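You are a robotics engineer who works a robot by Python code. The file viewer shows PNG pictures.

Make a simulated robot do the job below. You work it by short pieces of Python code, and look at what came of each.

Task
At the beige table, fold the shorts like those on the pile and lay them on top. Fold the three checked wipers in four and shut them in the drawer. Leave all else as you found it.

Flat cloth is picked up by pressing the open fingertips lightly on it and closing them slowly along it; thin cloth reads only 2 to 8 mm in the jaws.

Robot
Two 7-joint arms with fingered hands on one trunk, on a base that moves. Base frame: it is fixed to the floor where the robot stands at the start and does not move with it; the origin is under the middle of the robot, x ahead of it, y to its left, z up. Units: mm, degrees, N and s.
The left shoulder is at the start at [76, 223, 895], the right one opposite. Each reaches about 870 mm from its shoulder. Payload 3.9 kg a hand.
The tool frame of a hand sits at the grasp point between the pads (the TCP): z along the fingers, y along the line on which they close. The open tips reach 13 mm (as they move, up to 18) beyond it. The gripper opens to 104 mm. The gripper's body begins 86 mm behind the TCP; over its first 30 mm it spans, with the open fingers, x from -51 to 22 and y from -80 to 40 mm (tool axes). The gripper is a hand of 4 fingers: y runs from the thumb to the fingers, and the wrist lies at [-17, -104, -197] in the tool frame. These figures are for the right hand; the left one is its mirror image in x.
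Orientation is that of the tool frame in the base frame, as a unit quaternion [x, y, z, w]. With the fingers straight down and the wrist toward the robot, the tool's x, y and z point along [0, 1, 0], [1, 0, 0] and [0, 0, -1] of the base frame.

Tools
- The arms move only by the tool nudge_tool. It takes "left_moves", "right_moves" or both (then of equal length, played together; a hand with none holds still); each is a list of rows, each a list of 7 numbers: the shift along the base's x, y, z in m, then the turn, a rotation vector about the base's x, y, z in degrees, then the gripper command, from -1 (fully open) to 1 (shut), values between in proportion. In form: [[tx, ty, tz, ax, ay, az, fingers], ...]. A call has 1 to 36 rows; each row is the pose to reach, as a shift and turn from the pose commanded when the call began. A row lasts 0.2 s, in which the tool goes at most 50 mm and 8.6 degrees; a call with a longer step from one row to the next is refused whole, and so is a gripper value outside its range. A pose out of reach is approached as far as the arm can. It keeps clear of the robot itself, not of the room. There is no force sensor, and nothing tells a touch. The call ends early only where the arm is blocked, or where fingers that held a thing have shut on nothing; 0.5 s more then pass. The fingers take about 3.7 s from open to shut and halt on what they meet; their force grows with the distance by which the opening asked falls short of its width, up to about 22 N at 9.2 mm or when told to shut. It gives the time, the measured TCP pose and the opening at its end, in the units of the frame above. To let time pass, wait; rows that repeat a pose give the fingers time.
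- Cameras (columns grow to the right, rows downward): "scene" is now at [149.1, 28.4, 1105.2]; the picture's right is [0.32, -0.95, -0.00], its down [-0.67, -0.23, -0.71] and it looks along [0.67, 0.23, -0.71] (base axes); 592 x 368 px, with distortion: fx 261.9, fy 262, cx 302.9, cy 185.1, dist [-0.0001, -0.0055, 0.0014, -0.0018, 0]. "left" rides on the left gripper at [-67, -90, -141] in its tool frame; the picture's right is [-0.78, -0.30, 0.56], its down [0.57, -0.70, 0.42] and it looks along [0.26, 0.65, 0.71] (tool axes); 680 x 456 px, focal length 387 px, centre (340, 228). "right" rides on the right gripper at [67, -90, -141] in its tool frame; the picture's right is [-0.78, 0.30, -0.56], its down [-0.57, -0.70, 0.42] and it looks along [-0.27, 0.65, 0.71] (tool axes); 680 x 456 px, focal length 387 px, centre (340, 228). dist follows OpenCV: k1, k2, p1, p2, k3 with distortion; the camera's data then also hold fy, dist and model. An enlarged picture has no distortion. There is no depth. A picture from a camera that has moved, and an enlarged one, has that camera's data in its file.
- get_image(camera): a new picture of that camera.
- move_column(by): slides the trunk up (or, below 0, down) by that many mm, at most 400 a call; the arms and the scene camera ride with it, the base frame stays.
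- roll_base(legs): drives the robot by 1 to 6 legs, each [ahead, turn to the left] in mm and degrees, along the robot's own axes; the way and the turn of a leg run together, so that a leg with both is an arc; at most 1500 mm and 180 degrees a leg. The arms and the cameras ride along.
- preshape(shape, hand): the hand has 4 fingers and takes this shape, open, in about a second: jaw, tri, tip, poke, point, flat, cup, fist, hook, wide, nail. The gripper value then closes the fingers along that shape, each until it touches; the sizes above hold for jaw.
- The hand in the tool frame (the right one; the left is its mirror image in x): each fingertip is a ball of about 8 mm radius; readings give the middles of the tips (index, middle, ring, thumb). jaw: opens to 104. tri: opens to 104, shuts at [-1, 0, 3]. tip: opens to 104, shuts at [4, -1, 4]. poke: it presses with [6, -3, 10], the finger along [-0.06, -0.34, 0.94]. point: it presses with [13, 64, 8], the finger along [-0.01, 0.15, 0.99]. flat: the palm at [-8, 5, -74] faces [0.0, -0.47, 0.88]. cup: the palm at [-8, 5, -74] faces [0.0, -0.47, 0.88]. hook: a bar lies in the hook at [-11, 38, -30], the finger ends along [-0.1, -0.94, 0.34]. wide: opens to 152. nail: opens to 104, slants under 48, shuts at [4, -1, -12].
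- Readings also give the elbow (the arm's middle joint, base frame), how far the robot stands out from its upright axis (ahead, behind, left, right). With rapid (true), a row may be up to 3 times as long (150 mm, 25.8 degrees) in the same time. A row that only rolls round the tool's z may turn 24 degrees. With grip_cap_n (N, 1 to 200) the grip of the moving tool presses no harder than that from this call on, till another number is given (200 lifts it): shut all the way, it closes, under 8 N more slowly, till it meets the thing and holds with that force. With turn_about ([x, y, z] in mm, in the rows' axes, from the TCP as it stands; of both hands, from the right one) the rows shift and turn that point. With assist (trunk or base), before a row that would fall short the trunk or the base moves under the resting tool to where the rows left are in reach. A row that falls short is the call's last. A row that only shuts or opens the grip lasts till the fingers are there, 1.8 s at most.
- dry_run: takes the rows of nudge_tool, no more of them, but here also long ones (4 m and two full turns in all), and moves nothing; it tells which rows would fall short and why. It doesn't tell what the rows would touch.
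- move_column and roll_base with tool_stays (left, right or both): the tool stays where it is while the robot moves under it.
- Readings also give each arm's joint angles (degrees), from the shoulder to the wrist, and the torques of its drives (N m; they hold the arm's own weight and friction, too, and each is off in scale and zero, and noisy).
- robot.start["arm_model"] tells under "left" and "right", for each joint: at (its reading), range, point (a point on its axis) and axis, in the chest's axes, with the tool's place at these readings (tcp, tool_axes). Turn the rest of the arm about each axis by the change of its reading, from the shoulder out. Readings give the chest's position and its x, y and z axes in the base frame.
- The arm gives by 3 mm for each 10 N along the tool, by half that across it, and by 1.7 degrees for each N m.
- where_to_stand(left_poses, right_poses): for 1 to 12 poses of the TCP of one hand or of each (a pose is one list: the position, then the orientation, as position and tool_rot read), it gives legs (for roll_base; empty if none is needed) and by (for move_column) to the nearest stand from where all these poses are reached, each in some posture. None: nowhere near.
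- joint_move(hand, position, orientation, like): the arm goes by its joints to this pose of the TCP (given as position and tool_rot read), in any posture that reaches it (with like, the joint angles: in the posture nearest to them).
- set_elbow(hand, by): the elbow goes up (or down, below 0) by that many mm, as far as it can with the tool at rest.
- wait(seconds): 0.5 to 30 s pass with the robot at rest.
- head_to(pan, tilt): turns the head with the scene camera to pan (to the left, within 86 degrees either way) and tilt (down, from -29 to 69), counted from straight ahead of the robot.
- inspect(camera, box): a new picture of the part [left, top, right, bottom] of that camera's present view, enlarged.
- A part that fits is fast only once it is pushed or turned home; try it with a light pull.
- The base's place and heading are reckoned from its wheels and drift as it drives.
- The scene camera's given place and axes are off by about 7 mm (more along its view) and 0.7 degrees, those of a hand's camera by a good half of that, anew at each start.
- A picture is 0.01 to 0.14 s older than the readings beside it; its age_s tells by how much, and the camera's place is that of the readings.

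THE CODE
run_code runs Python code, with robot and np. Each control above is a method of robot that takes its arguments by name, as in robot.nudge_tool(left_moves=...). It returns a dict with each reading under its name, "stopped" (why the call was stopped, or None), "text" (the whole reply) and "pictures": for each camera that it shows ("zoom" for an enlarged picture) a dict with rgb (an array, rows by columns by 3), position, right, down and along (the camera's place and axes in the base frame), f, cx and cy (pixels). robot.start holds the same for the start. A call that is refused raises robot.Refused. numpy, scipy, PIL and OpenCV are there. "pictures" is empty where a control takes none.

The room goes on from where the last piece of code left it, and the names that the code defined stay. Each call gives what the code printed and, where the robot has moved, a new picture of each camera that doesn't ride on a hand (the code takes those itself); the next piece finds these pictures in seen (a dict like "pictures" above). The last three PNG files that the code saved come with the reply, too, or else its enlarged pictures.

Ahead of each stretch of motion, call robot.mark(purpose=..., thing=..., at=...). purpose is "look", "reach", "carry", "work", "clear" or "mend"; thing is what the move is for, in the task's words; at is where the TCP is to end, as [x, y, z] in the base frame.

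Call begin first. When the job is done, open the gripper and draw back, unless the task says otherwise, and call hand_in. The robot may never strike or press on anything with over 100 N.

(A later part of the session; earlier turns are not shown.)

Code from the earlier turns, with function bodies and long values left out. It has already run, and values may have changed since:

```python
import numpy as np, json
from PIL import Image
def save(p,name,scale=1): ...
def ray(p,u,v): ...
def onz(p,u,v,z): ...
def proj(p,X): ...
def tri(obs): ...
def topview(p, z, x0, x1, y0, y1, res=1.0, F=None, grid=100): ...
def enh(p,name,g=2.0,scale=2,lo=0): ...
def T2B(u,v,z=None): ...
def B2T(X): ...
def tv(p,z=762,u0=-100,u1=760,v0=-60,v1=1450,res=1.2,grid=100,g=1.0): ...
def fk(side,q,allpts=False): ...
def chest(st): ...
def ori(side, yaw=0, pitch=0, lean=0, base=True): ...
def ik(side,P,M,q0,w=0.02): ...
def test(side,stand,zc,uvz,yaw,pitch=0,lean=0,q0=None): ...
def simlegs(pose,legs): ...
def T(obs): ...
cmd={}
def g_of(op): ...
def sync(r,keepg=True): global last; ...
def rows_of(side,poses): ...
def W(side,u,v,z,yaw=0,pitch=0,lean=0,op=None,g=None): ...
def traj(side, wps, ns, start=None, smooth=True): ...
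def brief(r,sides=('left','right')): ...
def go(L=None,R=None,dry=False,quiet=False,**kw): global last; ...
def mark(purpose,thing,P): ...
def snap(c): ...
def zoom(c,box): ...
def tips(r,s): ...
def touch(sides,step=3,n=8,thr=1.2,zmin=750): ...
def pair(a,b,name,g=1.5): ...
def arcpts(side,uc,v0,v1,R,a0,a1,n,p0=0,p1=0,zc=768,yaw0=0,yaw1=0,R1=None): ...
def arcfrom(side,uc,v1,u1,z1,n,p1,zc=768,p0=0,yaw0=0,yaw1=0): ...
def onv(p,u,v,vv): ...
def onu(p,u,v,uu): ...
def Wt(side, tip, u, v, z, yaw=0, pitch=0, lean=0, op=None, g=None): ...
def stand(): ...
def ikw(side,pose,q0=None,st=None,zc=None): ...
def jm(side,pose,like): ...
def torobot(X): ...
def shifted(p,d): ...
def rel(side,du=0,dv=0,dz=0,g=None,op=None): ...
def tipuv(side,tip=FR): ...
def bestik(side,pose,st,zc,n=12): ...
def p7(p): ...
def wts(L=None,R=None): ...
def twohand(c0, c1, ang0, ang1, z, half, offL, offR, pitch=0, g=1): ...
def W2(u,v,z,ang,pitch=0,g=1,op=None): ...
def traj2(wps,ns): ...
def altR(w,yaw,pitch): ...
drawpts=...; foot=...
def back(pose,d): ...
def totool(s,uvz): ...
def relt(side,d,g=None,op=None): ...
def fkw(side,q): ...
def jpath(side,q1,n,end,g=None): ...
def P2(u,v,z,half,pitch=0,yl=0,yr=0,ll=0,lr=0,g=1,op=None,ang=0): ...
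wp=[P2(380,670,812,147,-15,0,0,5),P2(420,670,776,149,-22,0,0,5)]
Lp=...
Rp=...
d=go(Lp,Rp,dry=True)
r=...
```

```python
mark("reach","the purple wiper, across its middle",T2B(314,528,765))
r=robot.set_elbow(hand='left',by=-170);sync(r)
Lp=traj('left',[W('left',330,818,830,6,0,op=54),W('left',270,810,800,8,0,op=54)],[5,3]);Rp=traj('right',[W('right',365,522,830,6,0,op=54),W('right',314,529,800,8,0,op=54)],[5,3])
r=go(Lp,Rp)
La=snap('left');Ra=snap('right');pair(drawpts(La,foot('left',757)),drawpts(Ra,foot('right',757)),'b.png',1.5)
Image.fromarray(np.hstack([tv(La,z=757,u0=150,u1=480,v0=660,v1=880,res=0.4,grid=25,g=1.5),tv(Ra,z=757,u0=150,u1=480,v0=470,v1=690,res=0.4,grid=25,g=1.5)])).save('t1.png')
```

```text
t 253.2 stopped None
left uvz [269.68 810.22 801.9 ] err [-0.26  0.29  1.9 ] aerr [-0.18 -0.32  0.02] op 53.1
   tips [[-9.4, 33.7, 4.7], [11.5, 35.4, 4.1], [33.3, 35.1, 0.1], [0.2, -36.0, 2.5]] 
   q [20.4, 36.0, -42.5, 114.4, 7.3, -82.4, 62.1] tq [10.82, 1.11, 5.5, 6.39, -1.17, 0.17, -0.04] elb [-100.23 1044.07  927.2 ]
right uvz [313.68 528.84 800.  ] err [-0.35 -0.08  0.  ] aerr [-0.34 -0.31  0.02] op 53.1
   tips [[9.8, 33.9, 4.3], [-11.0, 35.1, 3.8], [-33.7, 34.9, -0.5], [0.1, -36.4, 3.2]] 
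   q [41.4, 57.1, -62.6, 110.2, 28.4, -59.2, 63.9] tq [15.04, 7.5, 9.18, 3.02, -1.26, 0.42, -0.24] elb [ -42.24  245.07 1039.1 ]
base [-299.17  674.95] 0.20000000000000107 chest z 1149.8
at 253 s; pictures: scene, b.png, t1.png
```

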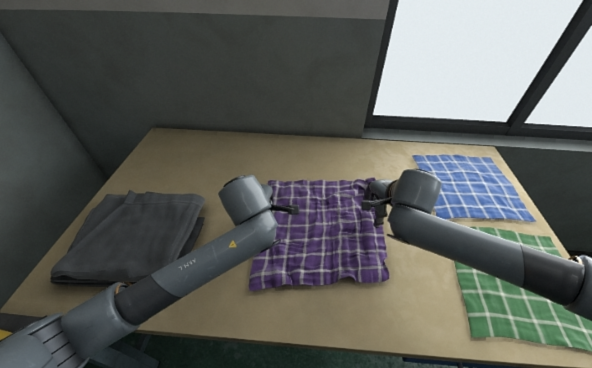

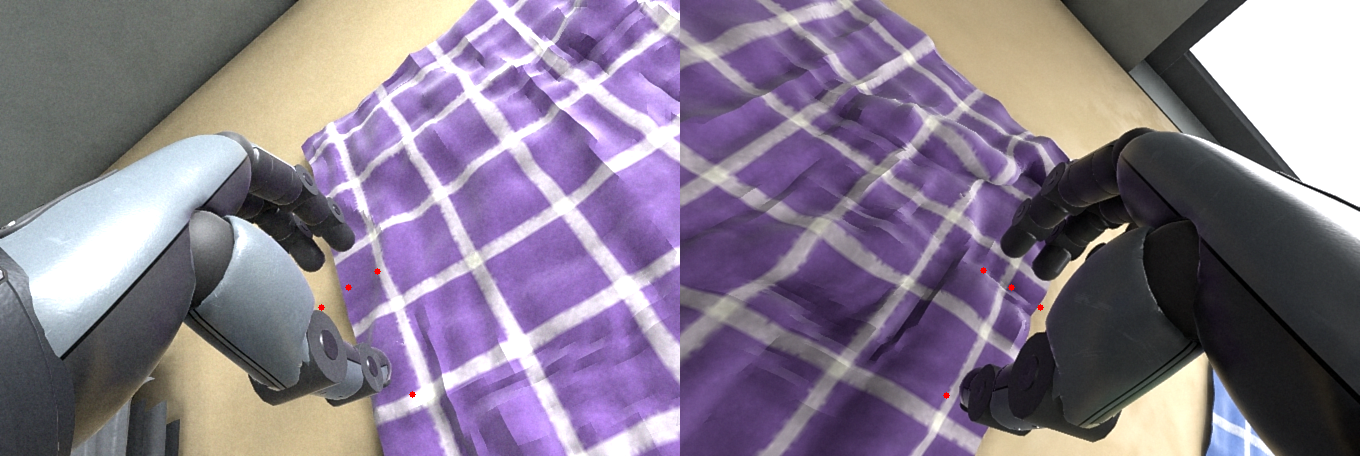

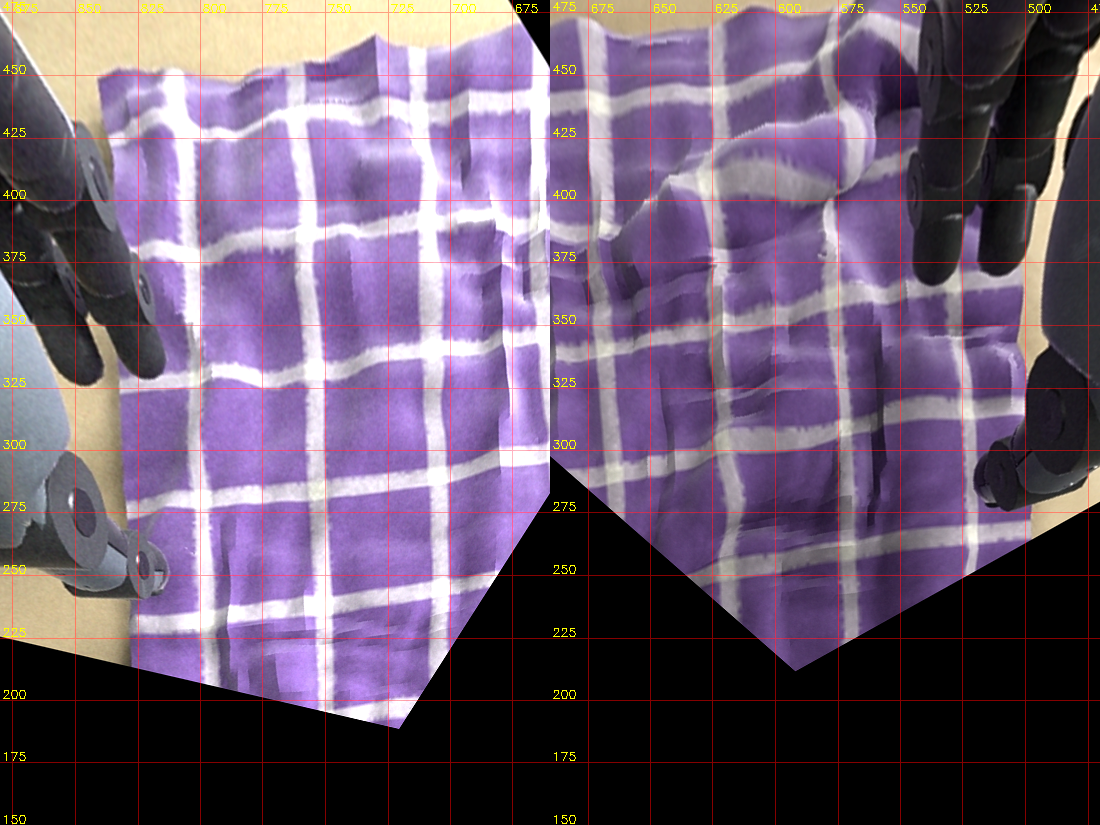

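```python
Lp=traj('left',[W('left',270,804,766,8,0,op=54)],[3]);Rp=traj('right',[W('right',309,527,766,8,0,op=54)],[3])
r=go(Lp,Rp,quiet=True);print(r['left_position'][2],r['right_position'][2],r['left_joint torques'][:4],r['right_joint torques'][:4])
def press(sides,want=2.0,step=3,n=4,zmin=755):
    # lower until the measured height stays 'want' above the commanded one
    for i in range(n):
        a={}
        for s in sides:
            e=last[s+'_position'][2]-cmd[s][0][2]
            if e<want-0.7 and cmd[s][0][2]>zmin:
                P,M,g=cmd[s];a['L' if s=='left' else 'R']=[(P-[0,0,step if e<0.9 else want-e+0.5],M,g)]
        if not a: break
        go(quiet=True,**a)
    for s in sides: print(s,'cmd z',round(cmd[s][0][2],1),'meas',last[s+'_position'][2])
press(['left','right'])
def pinch(sides,n=12,dL=(0,0,0),dR=(0,0,0)):
    a={}
    if 'left' in sides: a['L']=traj('left',[rel('left',*dL,g=1),rel('left',*dL,g=1)],[n,3],smooth=False)
    if 'right' in sides: a['R']=traj('right',[rel('right',*dR,g=1),rel('right',*dR,g=1)],[n,3],smooth=False)
    r=go(quiet=True,**a);print({s:r[s+'_opening'] for s in sides});return r
mark("work","fold the purple wiper in half",T2B(309,527,965))
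r=pinch(['left','right'])
if min(r['left_opening'],r['right_opening'])>1:
    Lp=traj('left',[rel('left',0,1,60)],[4]);Rp=traj('right',[rel('right',0,-1,60)],[4]);r=go(Lp,Rp)
La=snap('left');Ra=snap('right');pair(La,Ra,'b.png',1.5)
```

```text
767.1 766.4 [9.77, 1.86, 5.72, 6.73] [13.89, 7.09, 8.38, 3.45]
left cmd z 764.6 meas 766.2
right cmd z 763.0 meas 765.8
{'left': 6.2, 'right': 9.8}
t 260.2 stopped None
left uvz [269.78 805.61 826.2 ] err [-0.07  0.65  1.6 ] aerr [-0.09 -0.24  0.02] op 6.2
   tips [[-7.6, 11.2, 3.3], [11.1, 8.8, 3.0], [29.3, 5.0, 0.8], [0.5, -3.5, -0.2]] 
   q [22.8, 36.3, -41.8, 116.8, 9.6, -86.3, 62.1] tq [10.92, 1.21, 5.91, 5.81, -1.17, 0.19, -0.08] elb [ -88.83 1043.76  931.9 ]
right uvz [309.15 525.88 823.5 ] err [ 0.11 -0.15  0.5 ] aerr [-0.34 -0.31  0.02] op 9.7
   tips [[7.6, 12.0, 3.7], [-11.1, 13.0, 4.0], [-30.4, 7.9, -0.2], [-1.6, -2.3, -0.7]] 
   q [42.5, 59.9, -61.2, 113.9, 31.4, -61.2, 63.7] tq [15.29, 7.83, 9.25, 3.0, -1.27, 0.29, -0.28] elb [ -43.36  237.39 1051.1 ]
base [-299.17  674.95] 0.20000000000000107 chest z 1148.7
at 260 s; pictures: scene, b.png
```

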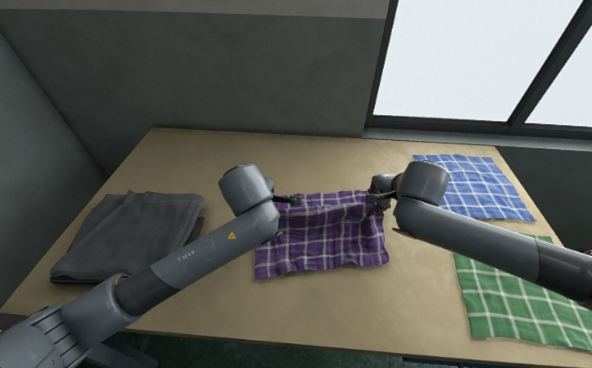

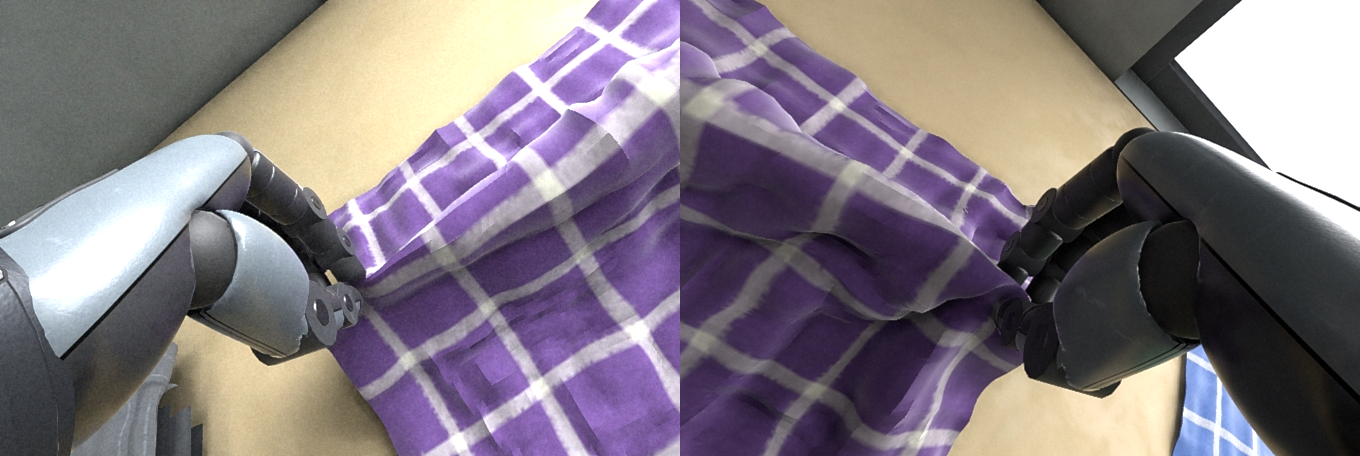

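```python
r=robot.move_column(by=140);sync(r)
pl=B2T(cmd['left'][0]);pr=B2T(cmd['right'][0]);hp=np.linalg.norm(pl[:2]-pr[:2])/2;print(hp)
Lp,Rp=traj2([P2(335,560,972,hp+1.5,5)],[7])
r=go(Lp,Rp)
La=snap('left');Ra=snap('right');pair(La,Ra,'b.png',1.5)
Za=zoom('scene',[270,160,470,310]);enh(Za,'a.png',1.7,2)
```

```text
140.40535958431215
t 265.3 stopped None
left uvz [334.95 702.52 973.  ] err [0.09 0.61 1.  ] aerr [-0.06  0.11  0.53] op 6.2
   tips [[-7.6, 11.2, 3.3], [11.1, 8.8, 3.0], [29.3, 5.0, 0.8], [0.5, -3.5, -0.2]] 
   q [36.5, 23.8, -49.2, 99.1, 6.8, -79.8, 60.8] tq [13.19, -0.48, 6.04, 6.18, -1.3, 0.22, -0.03] elb [ -25.07  972.63 1082.  ]
right uvz [333.59 418.   973.5 ] err [-1.39  0.24  1.5 ] aerr [ 0.08 -0.23  0.13] op 9.6
   tips [[7.6, 12.0, 3.7], [-11.1, 13.0, 4.0], [-30.4, 7.9, -0.2], [-1.6, -2.3, -0.7]] 
   q [35.9, 71.5, -56.0, 112.4, 30.0, -51.3, 66.6] tq [13.72, 10.37, 9.56, 1.92, -1.26, 0.27, -0.24] elb [ -86.94  200.   1219.  ]
base [-299.17  674.95] 0.20000000000000107 chest z 1289.1
at 266 s; pictures: scene, b.png, a.png
```

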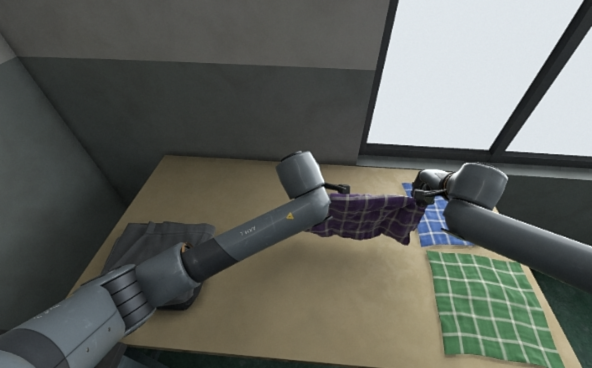

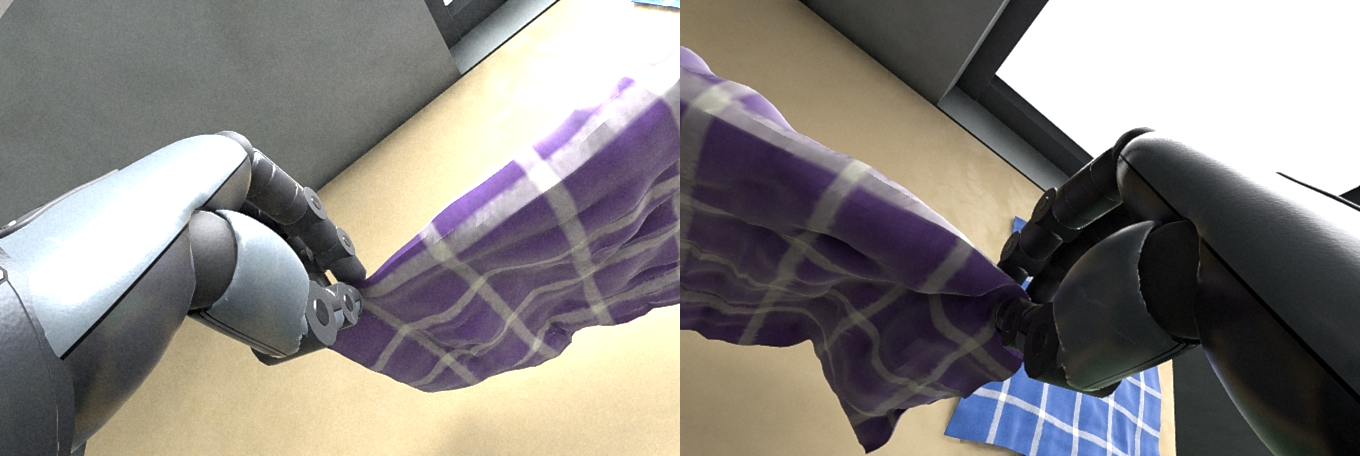

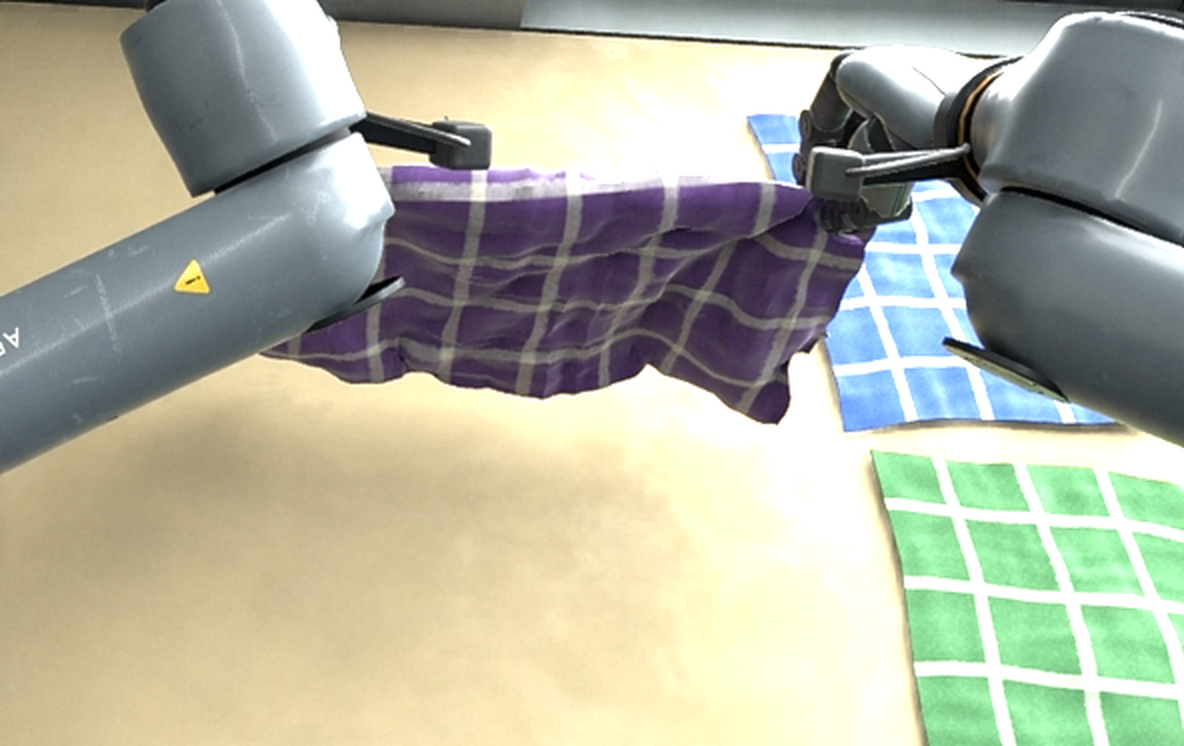

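```python
s=snap('scene');l=snap('left');r_=snap('right')
enh(s,'s.png',1.3,2);pair(l,r_,'h.png',1.5)
Image.fromarray(tv(s,760,-100,760,-60,1450,1.2,100,1.3)).save('tv.png')
```

```text
at 266 s; pictures: s.png, h.png, tv.png
```

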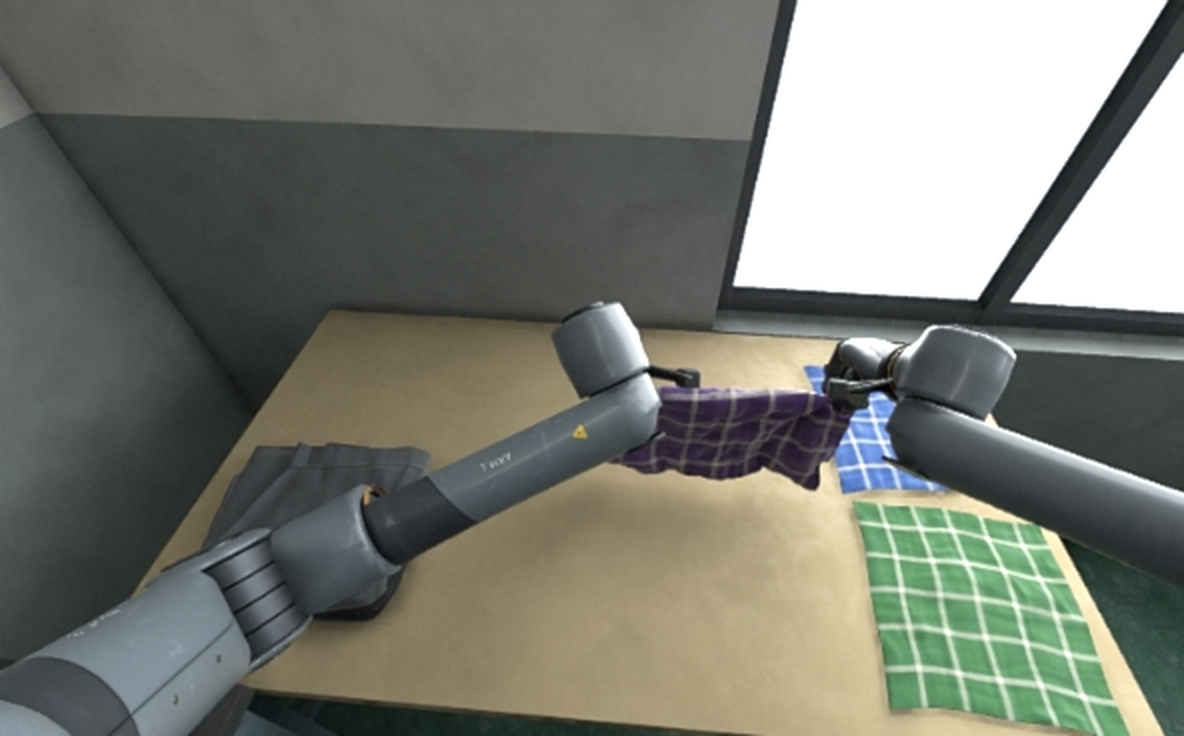

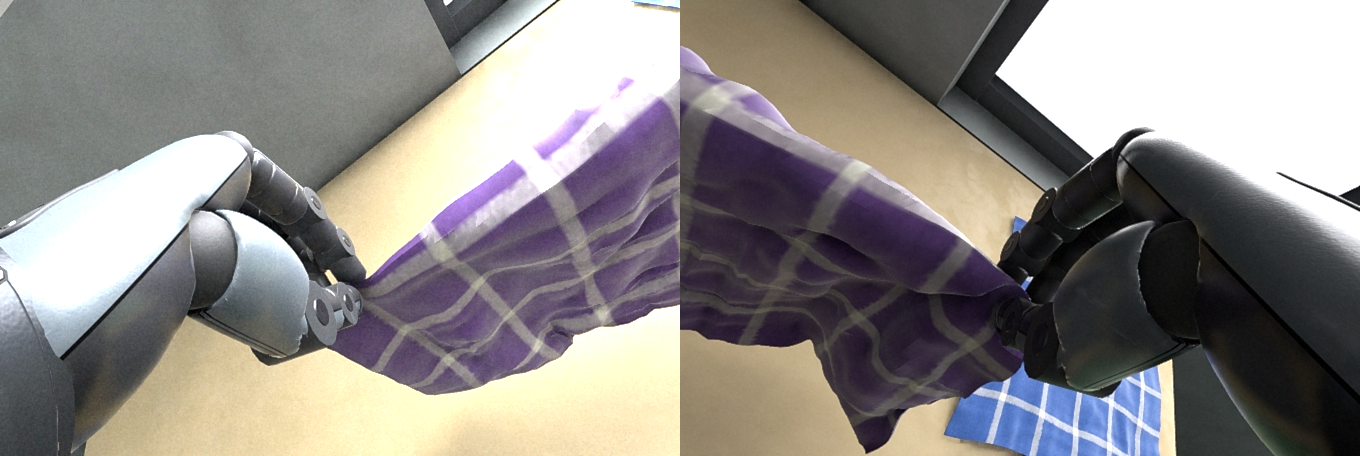

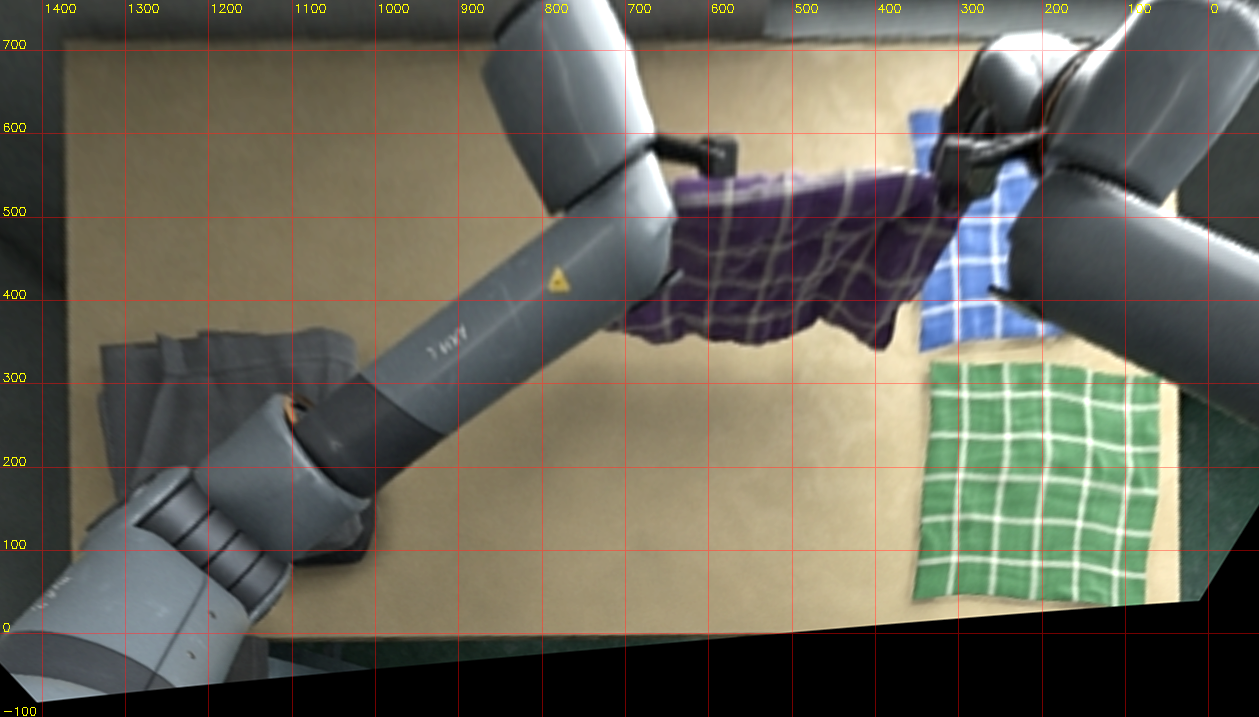

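```python
wps=[P2(328,560,945,hp+1.5,7),P2(300,560,925,hp+1.5,10),P2(250,560,903,hp+1.5,14),P2(185,560,848,hp+1.5,21),P2(122,560,790,hp+1.5,28),P2(100,560,778,hp+1.5,30)]
L,R=traj2(wps,[2,2,3,4,4,2])
d=go(L,R,dry=True)
mark('work','purple wiper',wps[-1][1][0])
r=go(L[:7],R[:7])
s=snap('scene');l=snap('left');r_=snap('right')
enh(s,'s.png',1.3,2);pair(l,r_,'h.png',1.5)
```

```text
every row is in reach
left fingertips at the last pose, as now bent (base frame): [[836.0, 579.0, 783.0], [838.0, 598.0, 782.0], [839.0, 617.0, 782.0], [824.0, 590.0, 778.0]]
right fingertips at the last pose, as now bent (base frame): [[773.0, 318.0, 782.0], [769.0, 300.0, 784.0], [758.0, 283.0, 784.0], [755.0, 312.0, 779.0]]
t 268.0 stopped None
left uvz [249.11 701.66 904.6 ] err [-0.93 -0.03  1.6 ] aerr [0.12 0.33 0.38] op 6.0
   tips [[-7.6, 11.2, 3.3], [11.1, 8.8, 3.0], [29.3, 5.0, 0.8], [0.5, -3.5, -0.2]] 
   q [20.8, 28.6, -60.1, 107.7, -17.1, -73.0, 74.0] tq [8.62, -1.31, 4.84, 7.14, -1.36, 0.06, -0.04] elb [-102.17 1006.44 1045.  ]
right uvz [248.39 418.33 904.6 ] err [-1.51  0.61  1.6 ] aerr [ 0.11 -0.    0.13] op 9.6
   tips [[7.6, 12.0, 3.7], [-11.1, 13.0, 4.0], [-30.4, 7.9, -0.2], [-1.6, -2.3, -0.7]] 
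   q [10.2, 71.5, -51.3, 118.3, -7.2, -44.4, 86.0] tq [9.82, 10.4, 7.82, 4.04, -1.06, 0.05, -0.23] elb [-168.03  186.41 1178.9 ]
base [-299.17  674.95] 0.20000000000000107 chest z 1288.9
at 269 s; pictures: scene, s.png, h.png
```

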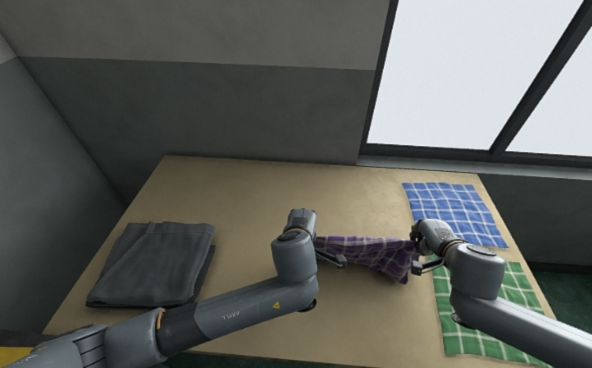

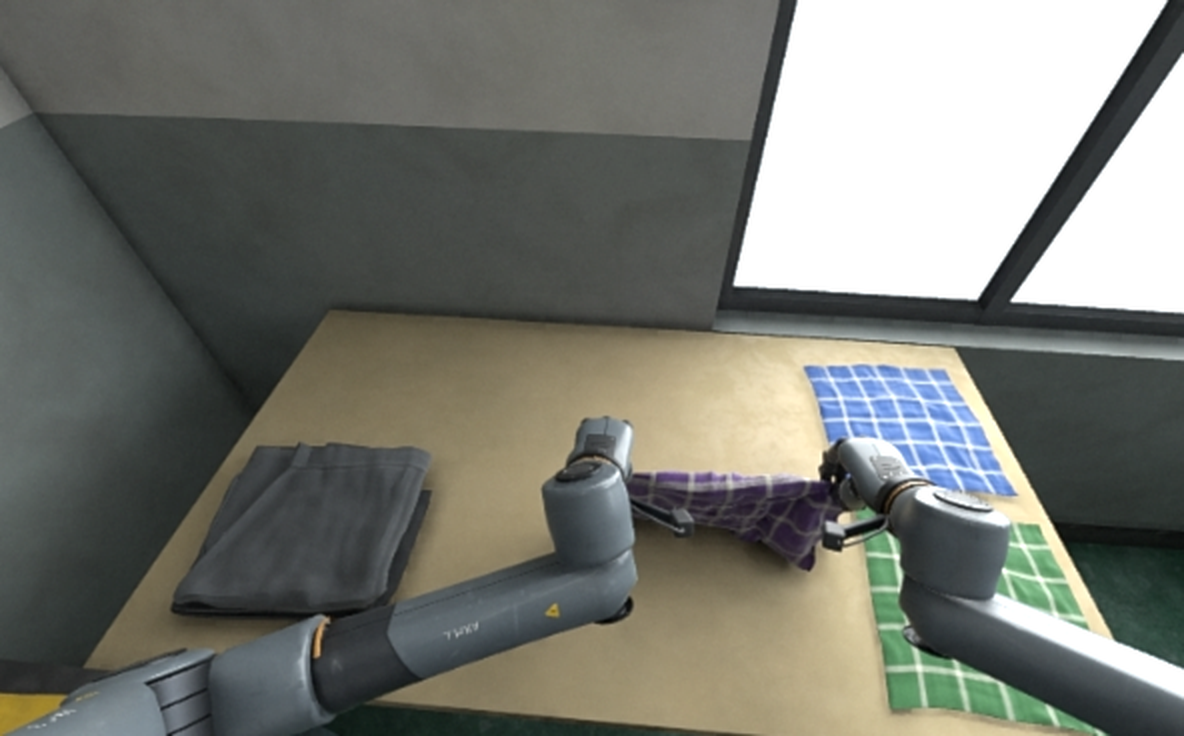

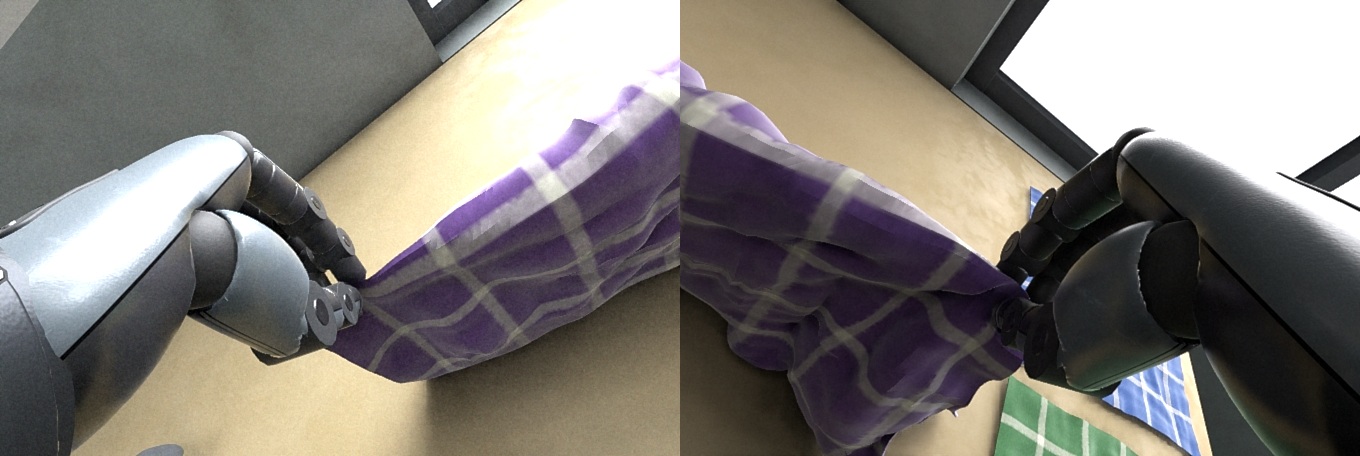

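```python
z=zoom('scene',[310,215,450,302]);enh(z,'z.png',1.8,1.5)
z2=zoom('right',[0,200,380,456]);enh(z2,'z2.png',2.6,1.5)
print(z['rgb'].shape)
print(B2T(onz(s,806/2,568/2,760)),B2T(onz(s,765/2,543/2,760)),B2T(onz(s,700/2,525/2,760)))
```

```text
(373, 592, 3)
[208.21 425.58 760.  ] [241.42 479.74 760.  ] [262.06 575.01 760.  ]
at 269 s; pictures: z.png, z2.png
```

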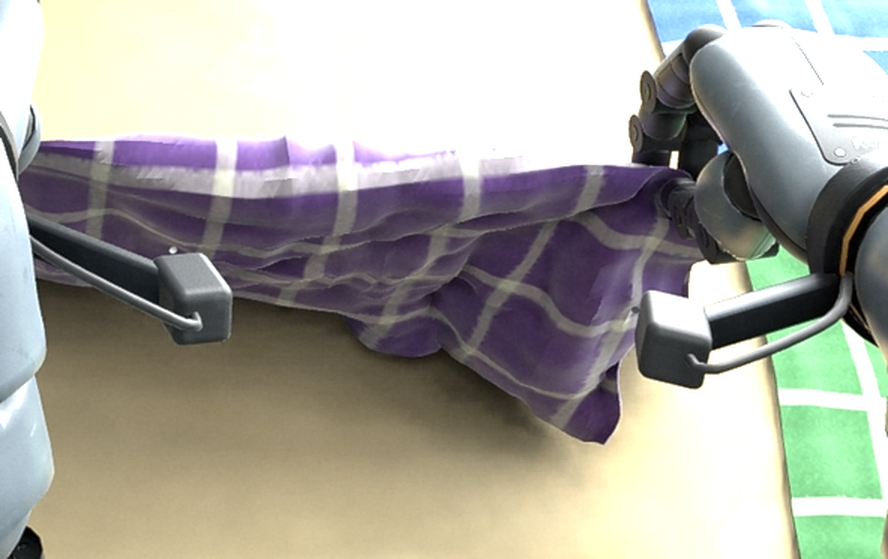

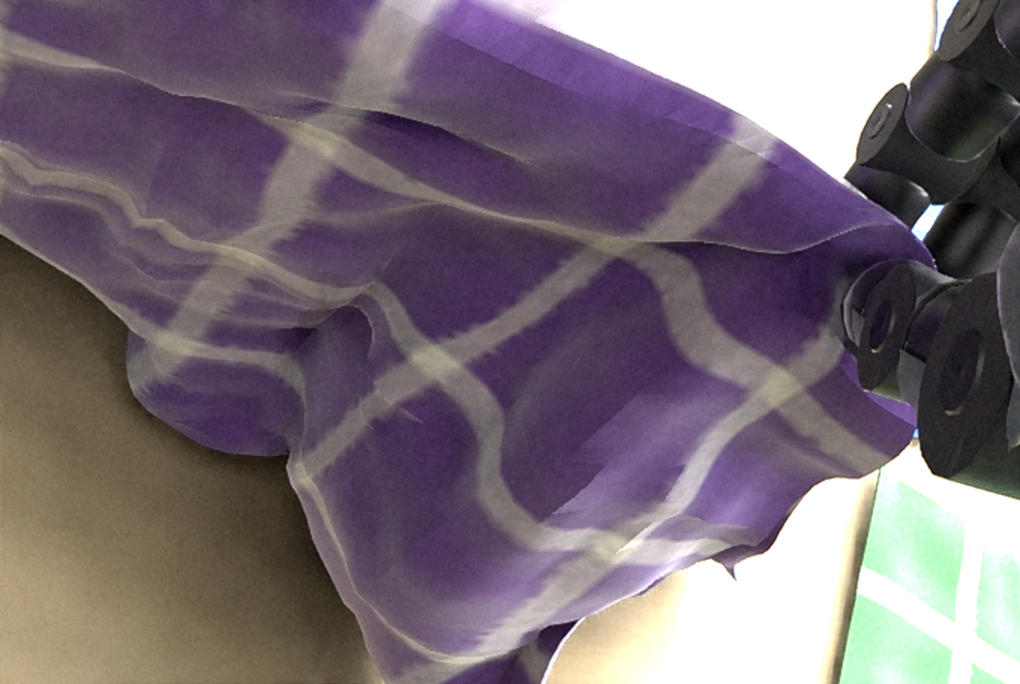

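```python
wps=[P2(228,560,880,hp+1.5,17),P2(195,560,866,hp+1.5,20),P2(155,560,858,hp+1.5,23)]
L,R=traj2(wps,[2,2,2])
r=go(L,R)
s=snap('scene');l=snap('left');r_=snap('right')
pair(l,r_,'h.png',1.8)
z=zoom('scene',[290,230,490,354]);enh(z,'z.png',1.6,1.5)
```

```text
t 270.4 stopped None
left uvz [154.28 702.22 859.4 ] err [-0.63  0.47  1.4 ] aerr [0.31 0.46 0.24] op 5.6
   tips [[-7.6, 11.2, 3.3], [11.1, 8.8, 3.0], [29.3, 5.0, 0.8], [0.5, -3.5, -0.2]] 
   q [7.6, 32.6, -70.2, 109.5, -43.9, -70.1, 89.0] tq [5.17, -1.91, 3.34, 7.87, -1.22, -0.17, -0.06] elb [-174.68 1029.01 1030.9 ]
right uvz [153.77 417.6  859.5 ] err [-1.31 -0.19  1.5 ] aerr [ 0.14 -0.1   0.3 ] op 9.7
   tips [[7.6, 12.0, 3.7], [-11.1, 13.0, 4.0], [-30.4, 7.9, -0.2], [-1.6, -2.3, -0.7]] 
   q [-14.5, 67.9, -44.5, 117.0, -48.5, -39.9, 109.0] tq [4.82, 9.68, 5.36, 5.67, -0.69, -0.4, -0.26] elb [-257.9   192.39 1159.  ]
base [-299.17  674.95] 0.20000000000000107 chest z 1288.2
at 270 s; pictures: scene, h.png, z.png
```

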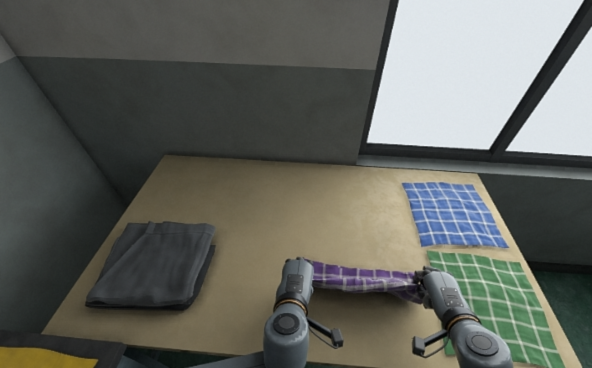

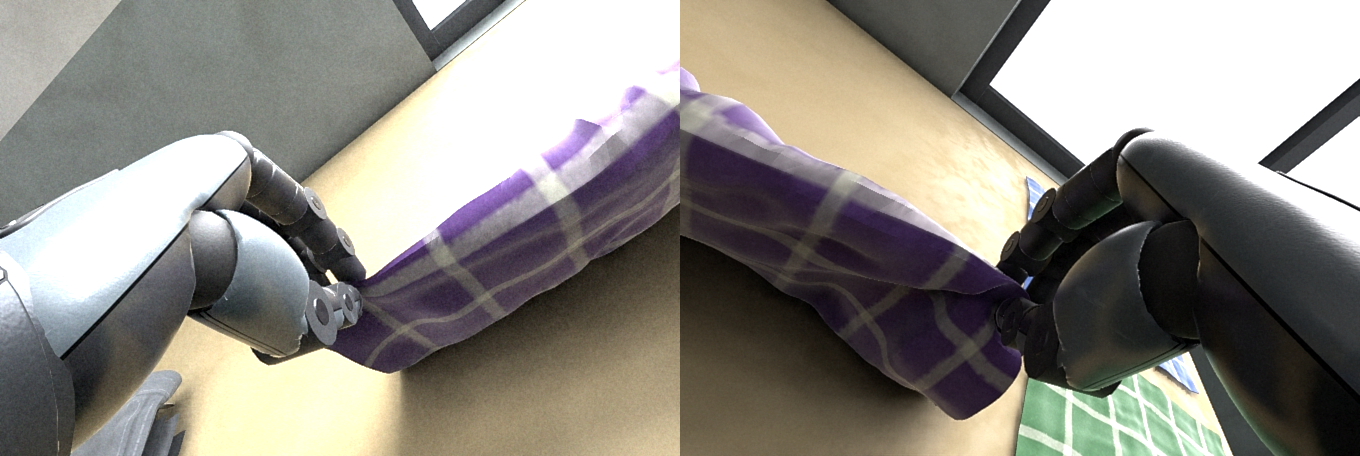

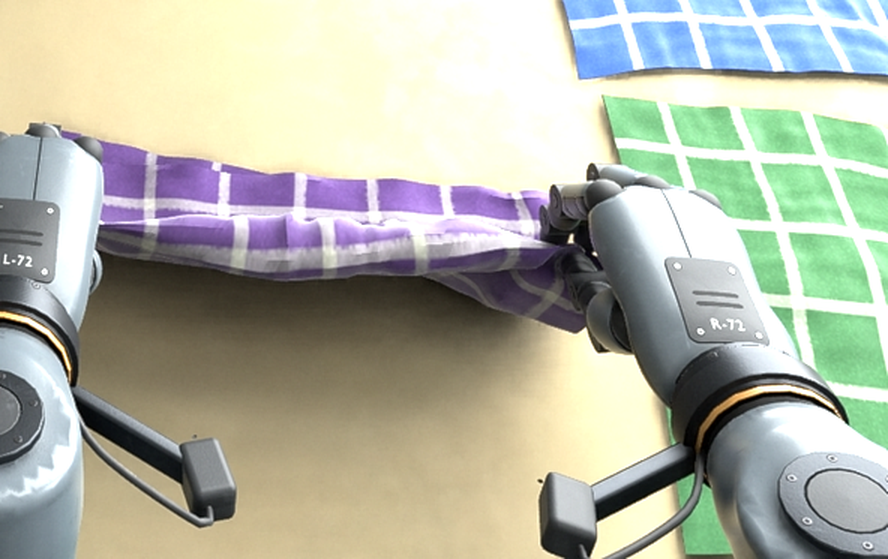

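```python
wps=[P2(118,560,818,hp+1.5,27),P2(85,560,788,hp+1.5,30),P2(70,560,778,hp+1.5,30)]
L,R=traj2(wps,[3,2,2])
w2=[P2(68,560,778,hp+1.5,30,op=28),P2(55,560,815,hp+1.5,27,op=40),P2(70,560,880,hp+10,15,op=54)]
L2=traj('left',[w[0] for w in w2],[3,3,3],start=L[-1]);R2=traj('right',[w[1] for w in w2],[3,3,3],start=R[-1])
d=go(L+L2,R+R2,dry=True)
for sd,i in (('left',0),('right',1)):
    q=last[sd+'_joint angles']
    for w in wps+w2:
        o=ikw(sd,w[i],q);q=o[0];print(sd,o)
```

```text
every row is in reach
left fingertips at the last pose, as now bent (base frame): [[809.0, 594.0, 882.0], [811.0, 613.0, 881.0], [813.0, 632.0, 882.0], [797.0, 605.0, 881.0]]
right fingertips at the last pose, as now bent (base frame): [[742.0, 317.0, 881.0], [738.0, 299.0, 882.0], [728.0, 281.0, 884.0], [724.0, 311.0, 882.0]]
left (array([  6.,  33., -75., 101., -55., -68., 101.]), 0.0, 0.0, array([-179., 1029., 1031.]))
left (array([  4.,  32., -79.,  95., -63., -69., 110.]), 0.0, 0.0, array([-190., 1026., 1028.]))
left (array([  3.,  32., -80.,  94., -65., -70., 112.]), 0.0, 0.0, array([-196., 1025., 1026.]))
left (array([  3.,  32., -80.,  94., -65., -70., 112.]), 0.0, 0.0, array([-197., 1026., 1026.]))
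left (array([  1.,  35., -80., 105., -61., -73., 104.]), 0.0, 0.0, array([-207., 1039., 1033.]))
left (array([  4.,  38., -75., 123., -39., -79.,  85.]), 0.0, 0.0, array([-190., 1052., 1042.]))
right (array([-16.,  63., -47., 108., -66., -40., 123.]), 0.0, 0.0, array([-263.,  205., 1140.]))
right (array([-18.,  61., -51., 102., -80., -45., 134.]), 0.0, 0.0, array([-272.,  211., 1133.]))
right (array([-19.,  61., -52., 101., -82., -46., 137.]), 0.0, 0.0, array([-277.,  213., 1131.]))
right (array([-19.,  61., -52., 101., -82., -46., 137.]), 0.0, 0.0, array([-277.,  212., 1132.]))
right (array([-23.,  68., -50., 112., -74., -46., 130.]), 0.0, 0.0, array([-285.,  196., 1164.]))
right (array([-18.,  85., -49., 131., -42., -46., 114.]), 0.0, 0.0, array([-246.,  166., 1242.]))
at 270 s; pictures: scene
```

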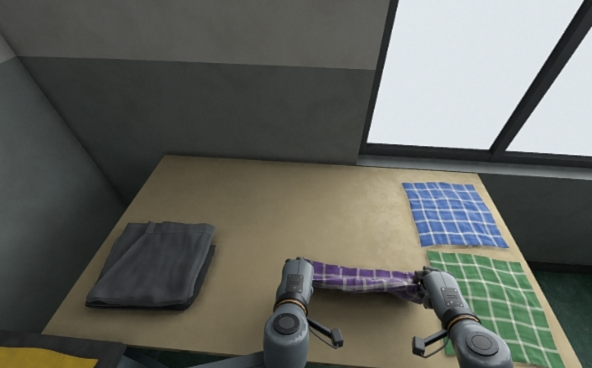

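```python
mark('work','purple wiper',wps[-1][1][0])
r=go(L,R,quiet=True)
w2=[P2(68,560,778,hp+1.5,30,op=28),P2(46,560,789,hp+1.5,30,op=32),P2(42,560,820,hp+1.5,26,op=42),P2(75,560,870,hp+15,15,op=54)]
L2,R2=traj2(w2,[3,2,2,3])
d=go(L2,R2,dry=True)
if d['text'].startswith('every'):
    mark('clear','purple wiper',w2[-1][1][0])
    r=go(L2,R2)
s=snap('scene');l=snap('left');r_=snap('right')
pair(l,r_,'h.png',1.5)
z=zoom('scene',[270,230,490,366]);enh(z,'z.png',1.4,1.5)
```

```text
every row is in reach
left fingertips at the last pose, as now bent (base frame): [[815.0, 598.0, 871.0], [817.0, 617.0, 871.0], [817.0, 636.0, 873.0], [803.0, 609.0, 871.0]]
right fingertips at the last pose, as now bent (base frame): [[745.0, 311.0, 871.0], [742.0, 292.0, 872.0], [732.0, 275.0, 874.0], [728.0, 305.0, 872.0]]
t 276.3 stopped None
left uvz [ 73.76 715.01 872.5 ] err [-1.3  -0.09  2.5 ] aerr [0.19 0.41 0.2 ] op 52.6
   tips [[-10.4, 34.7, 4.4], [10.8, 34.4, 3.7], [32.0, 34.7, 1.4], [0.7, -36.0, 3.5]] 
   q [-0.8, 37.0, -72.6, 122.3, -42.5, -76.2, 83.6] tq [2.91, -1.45, 2.09, 7.55, -1.43, -0.06, 0.04] elb [-220.83 1049.46 1038.9 ]
right uvz [ 72.56 404.49 871.7 ] err [-2.39  0.48  1.7 ] aerr [0.15 0.09 0.21] op 53.0
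   tips [[10.2, 35.2, 4.3], [-11.3, 34.2, 4.0], [-33.7, 34.7, 0.0], [-0.6, -36.4, 2.8]] 
   q [-28.3, 79.7, -39.9, 128.6, -45.1, -41.6, 110.3] tq [3.26, 8.61, 4.46, 5.55, -0.74, -0.36, -0.26] elb [-283.99  173.58 1226.2 ]
base [-299.26  674.93] 0.20000000000000107 chest z 1289.4
at 276 s; pictures: scene, h.png, z.png
```

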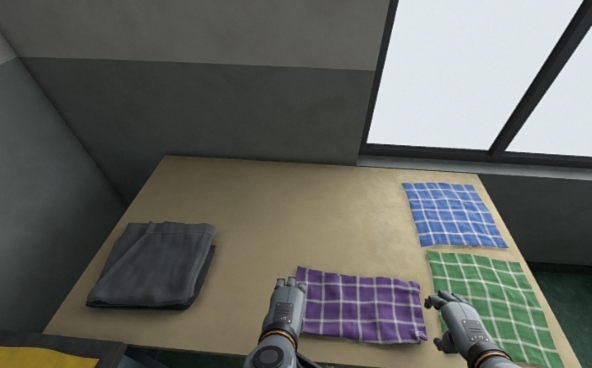

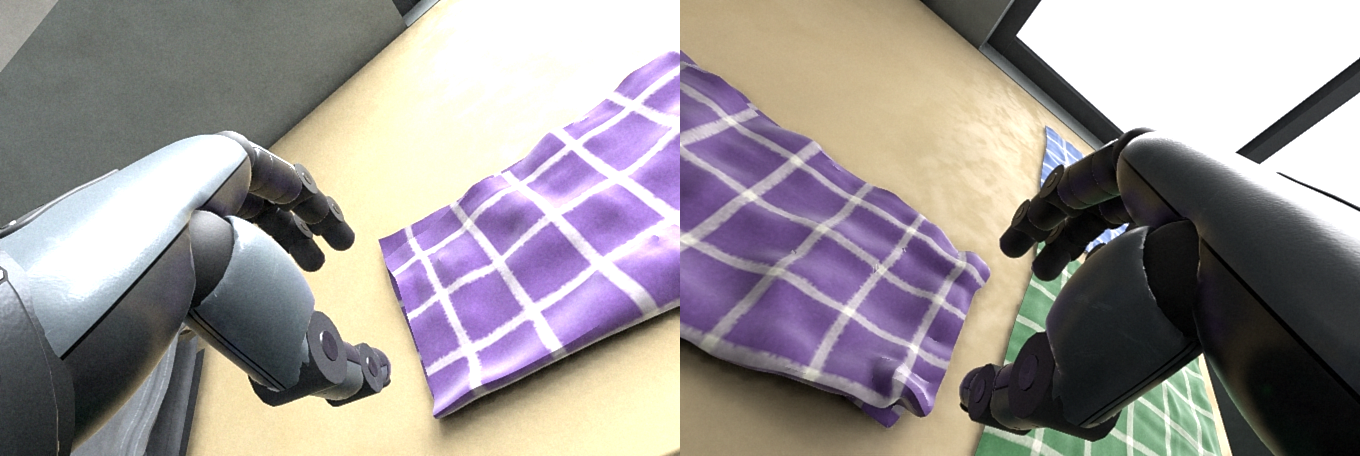

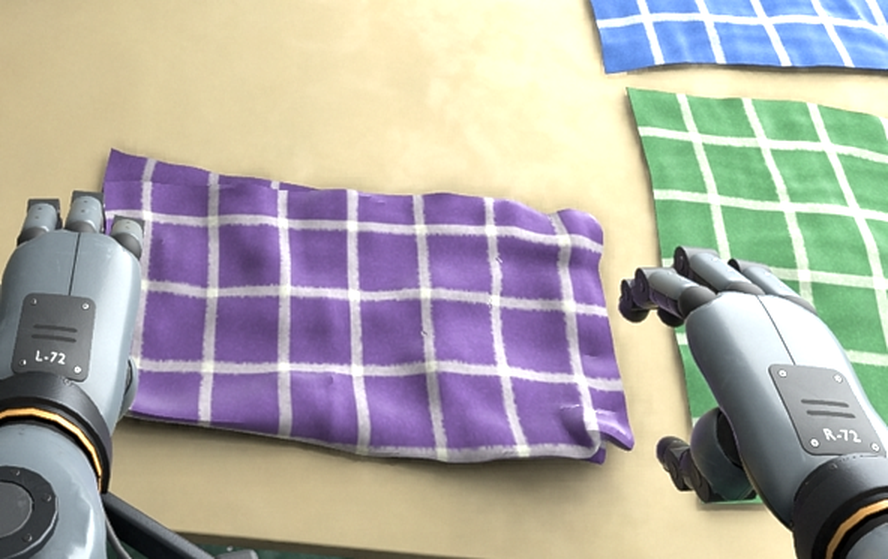

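```python
z2=zoom('right',[60,180,360,456]);enh(z2,'z2.png',1.8,1.5)
z=zoom('scene',[370,260,450,360]);enh(z,'z.png',1.5,2)
Image.fromarray(tv(s,760,-50,720,0,800,0.8,50,1.3)).save('tv.png')
```

```text
at 276 s; pictures: z2.png, z.png, tv.png
```

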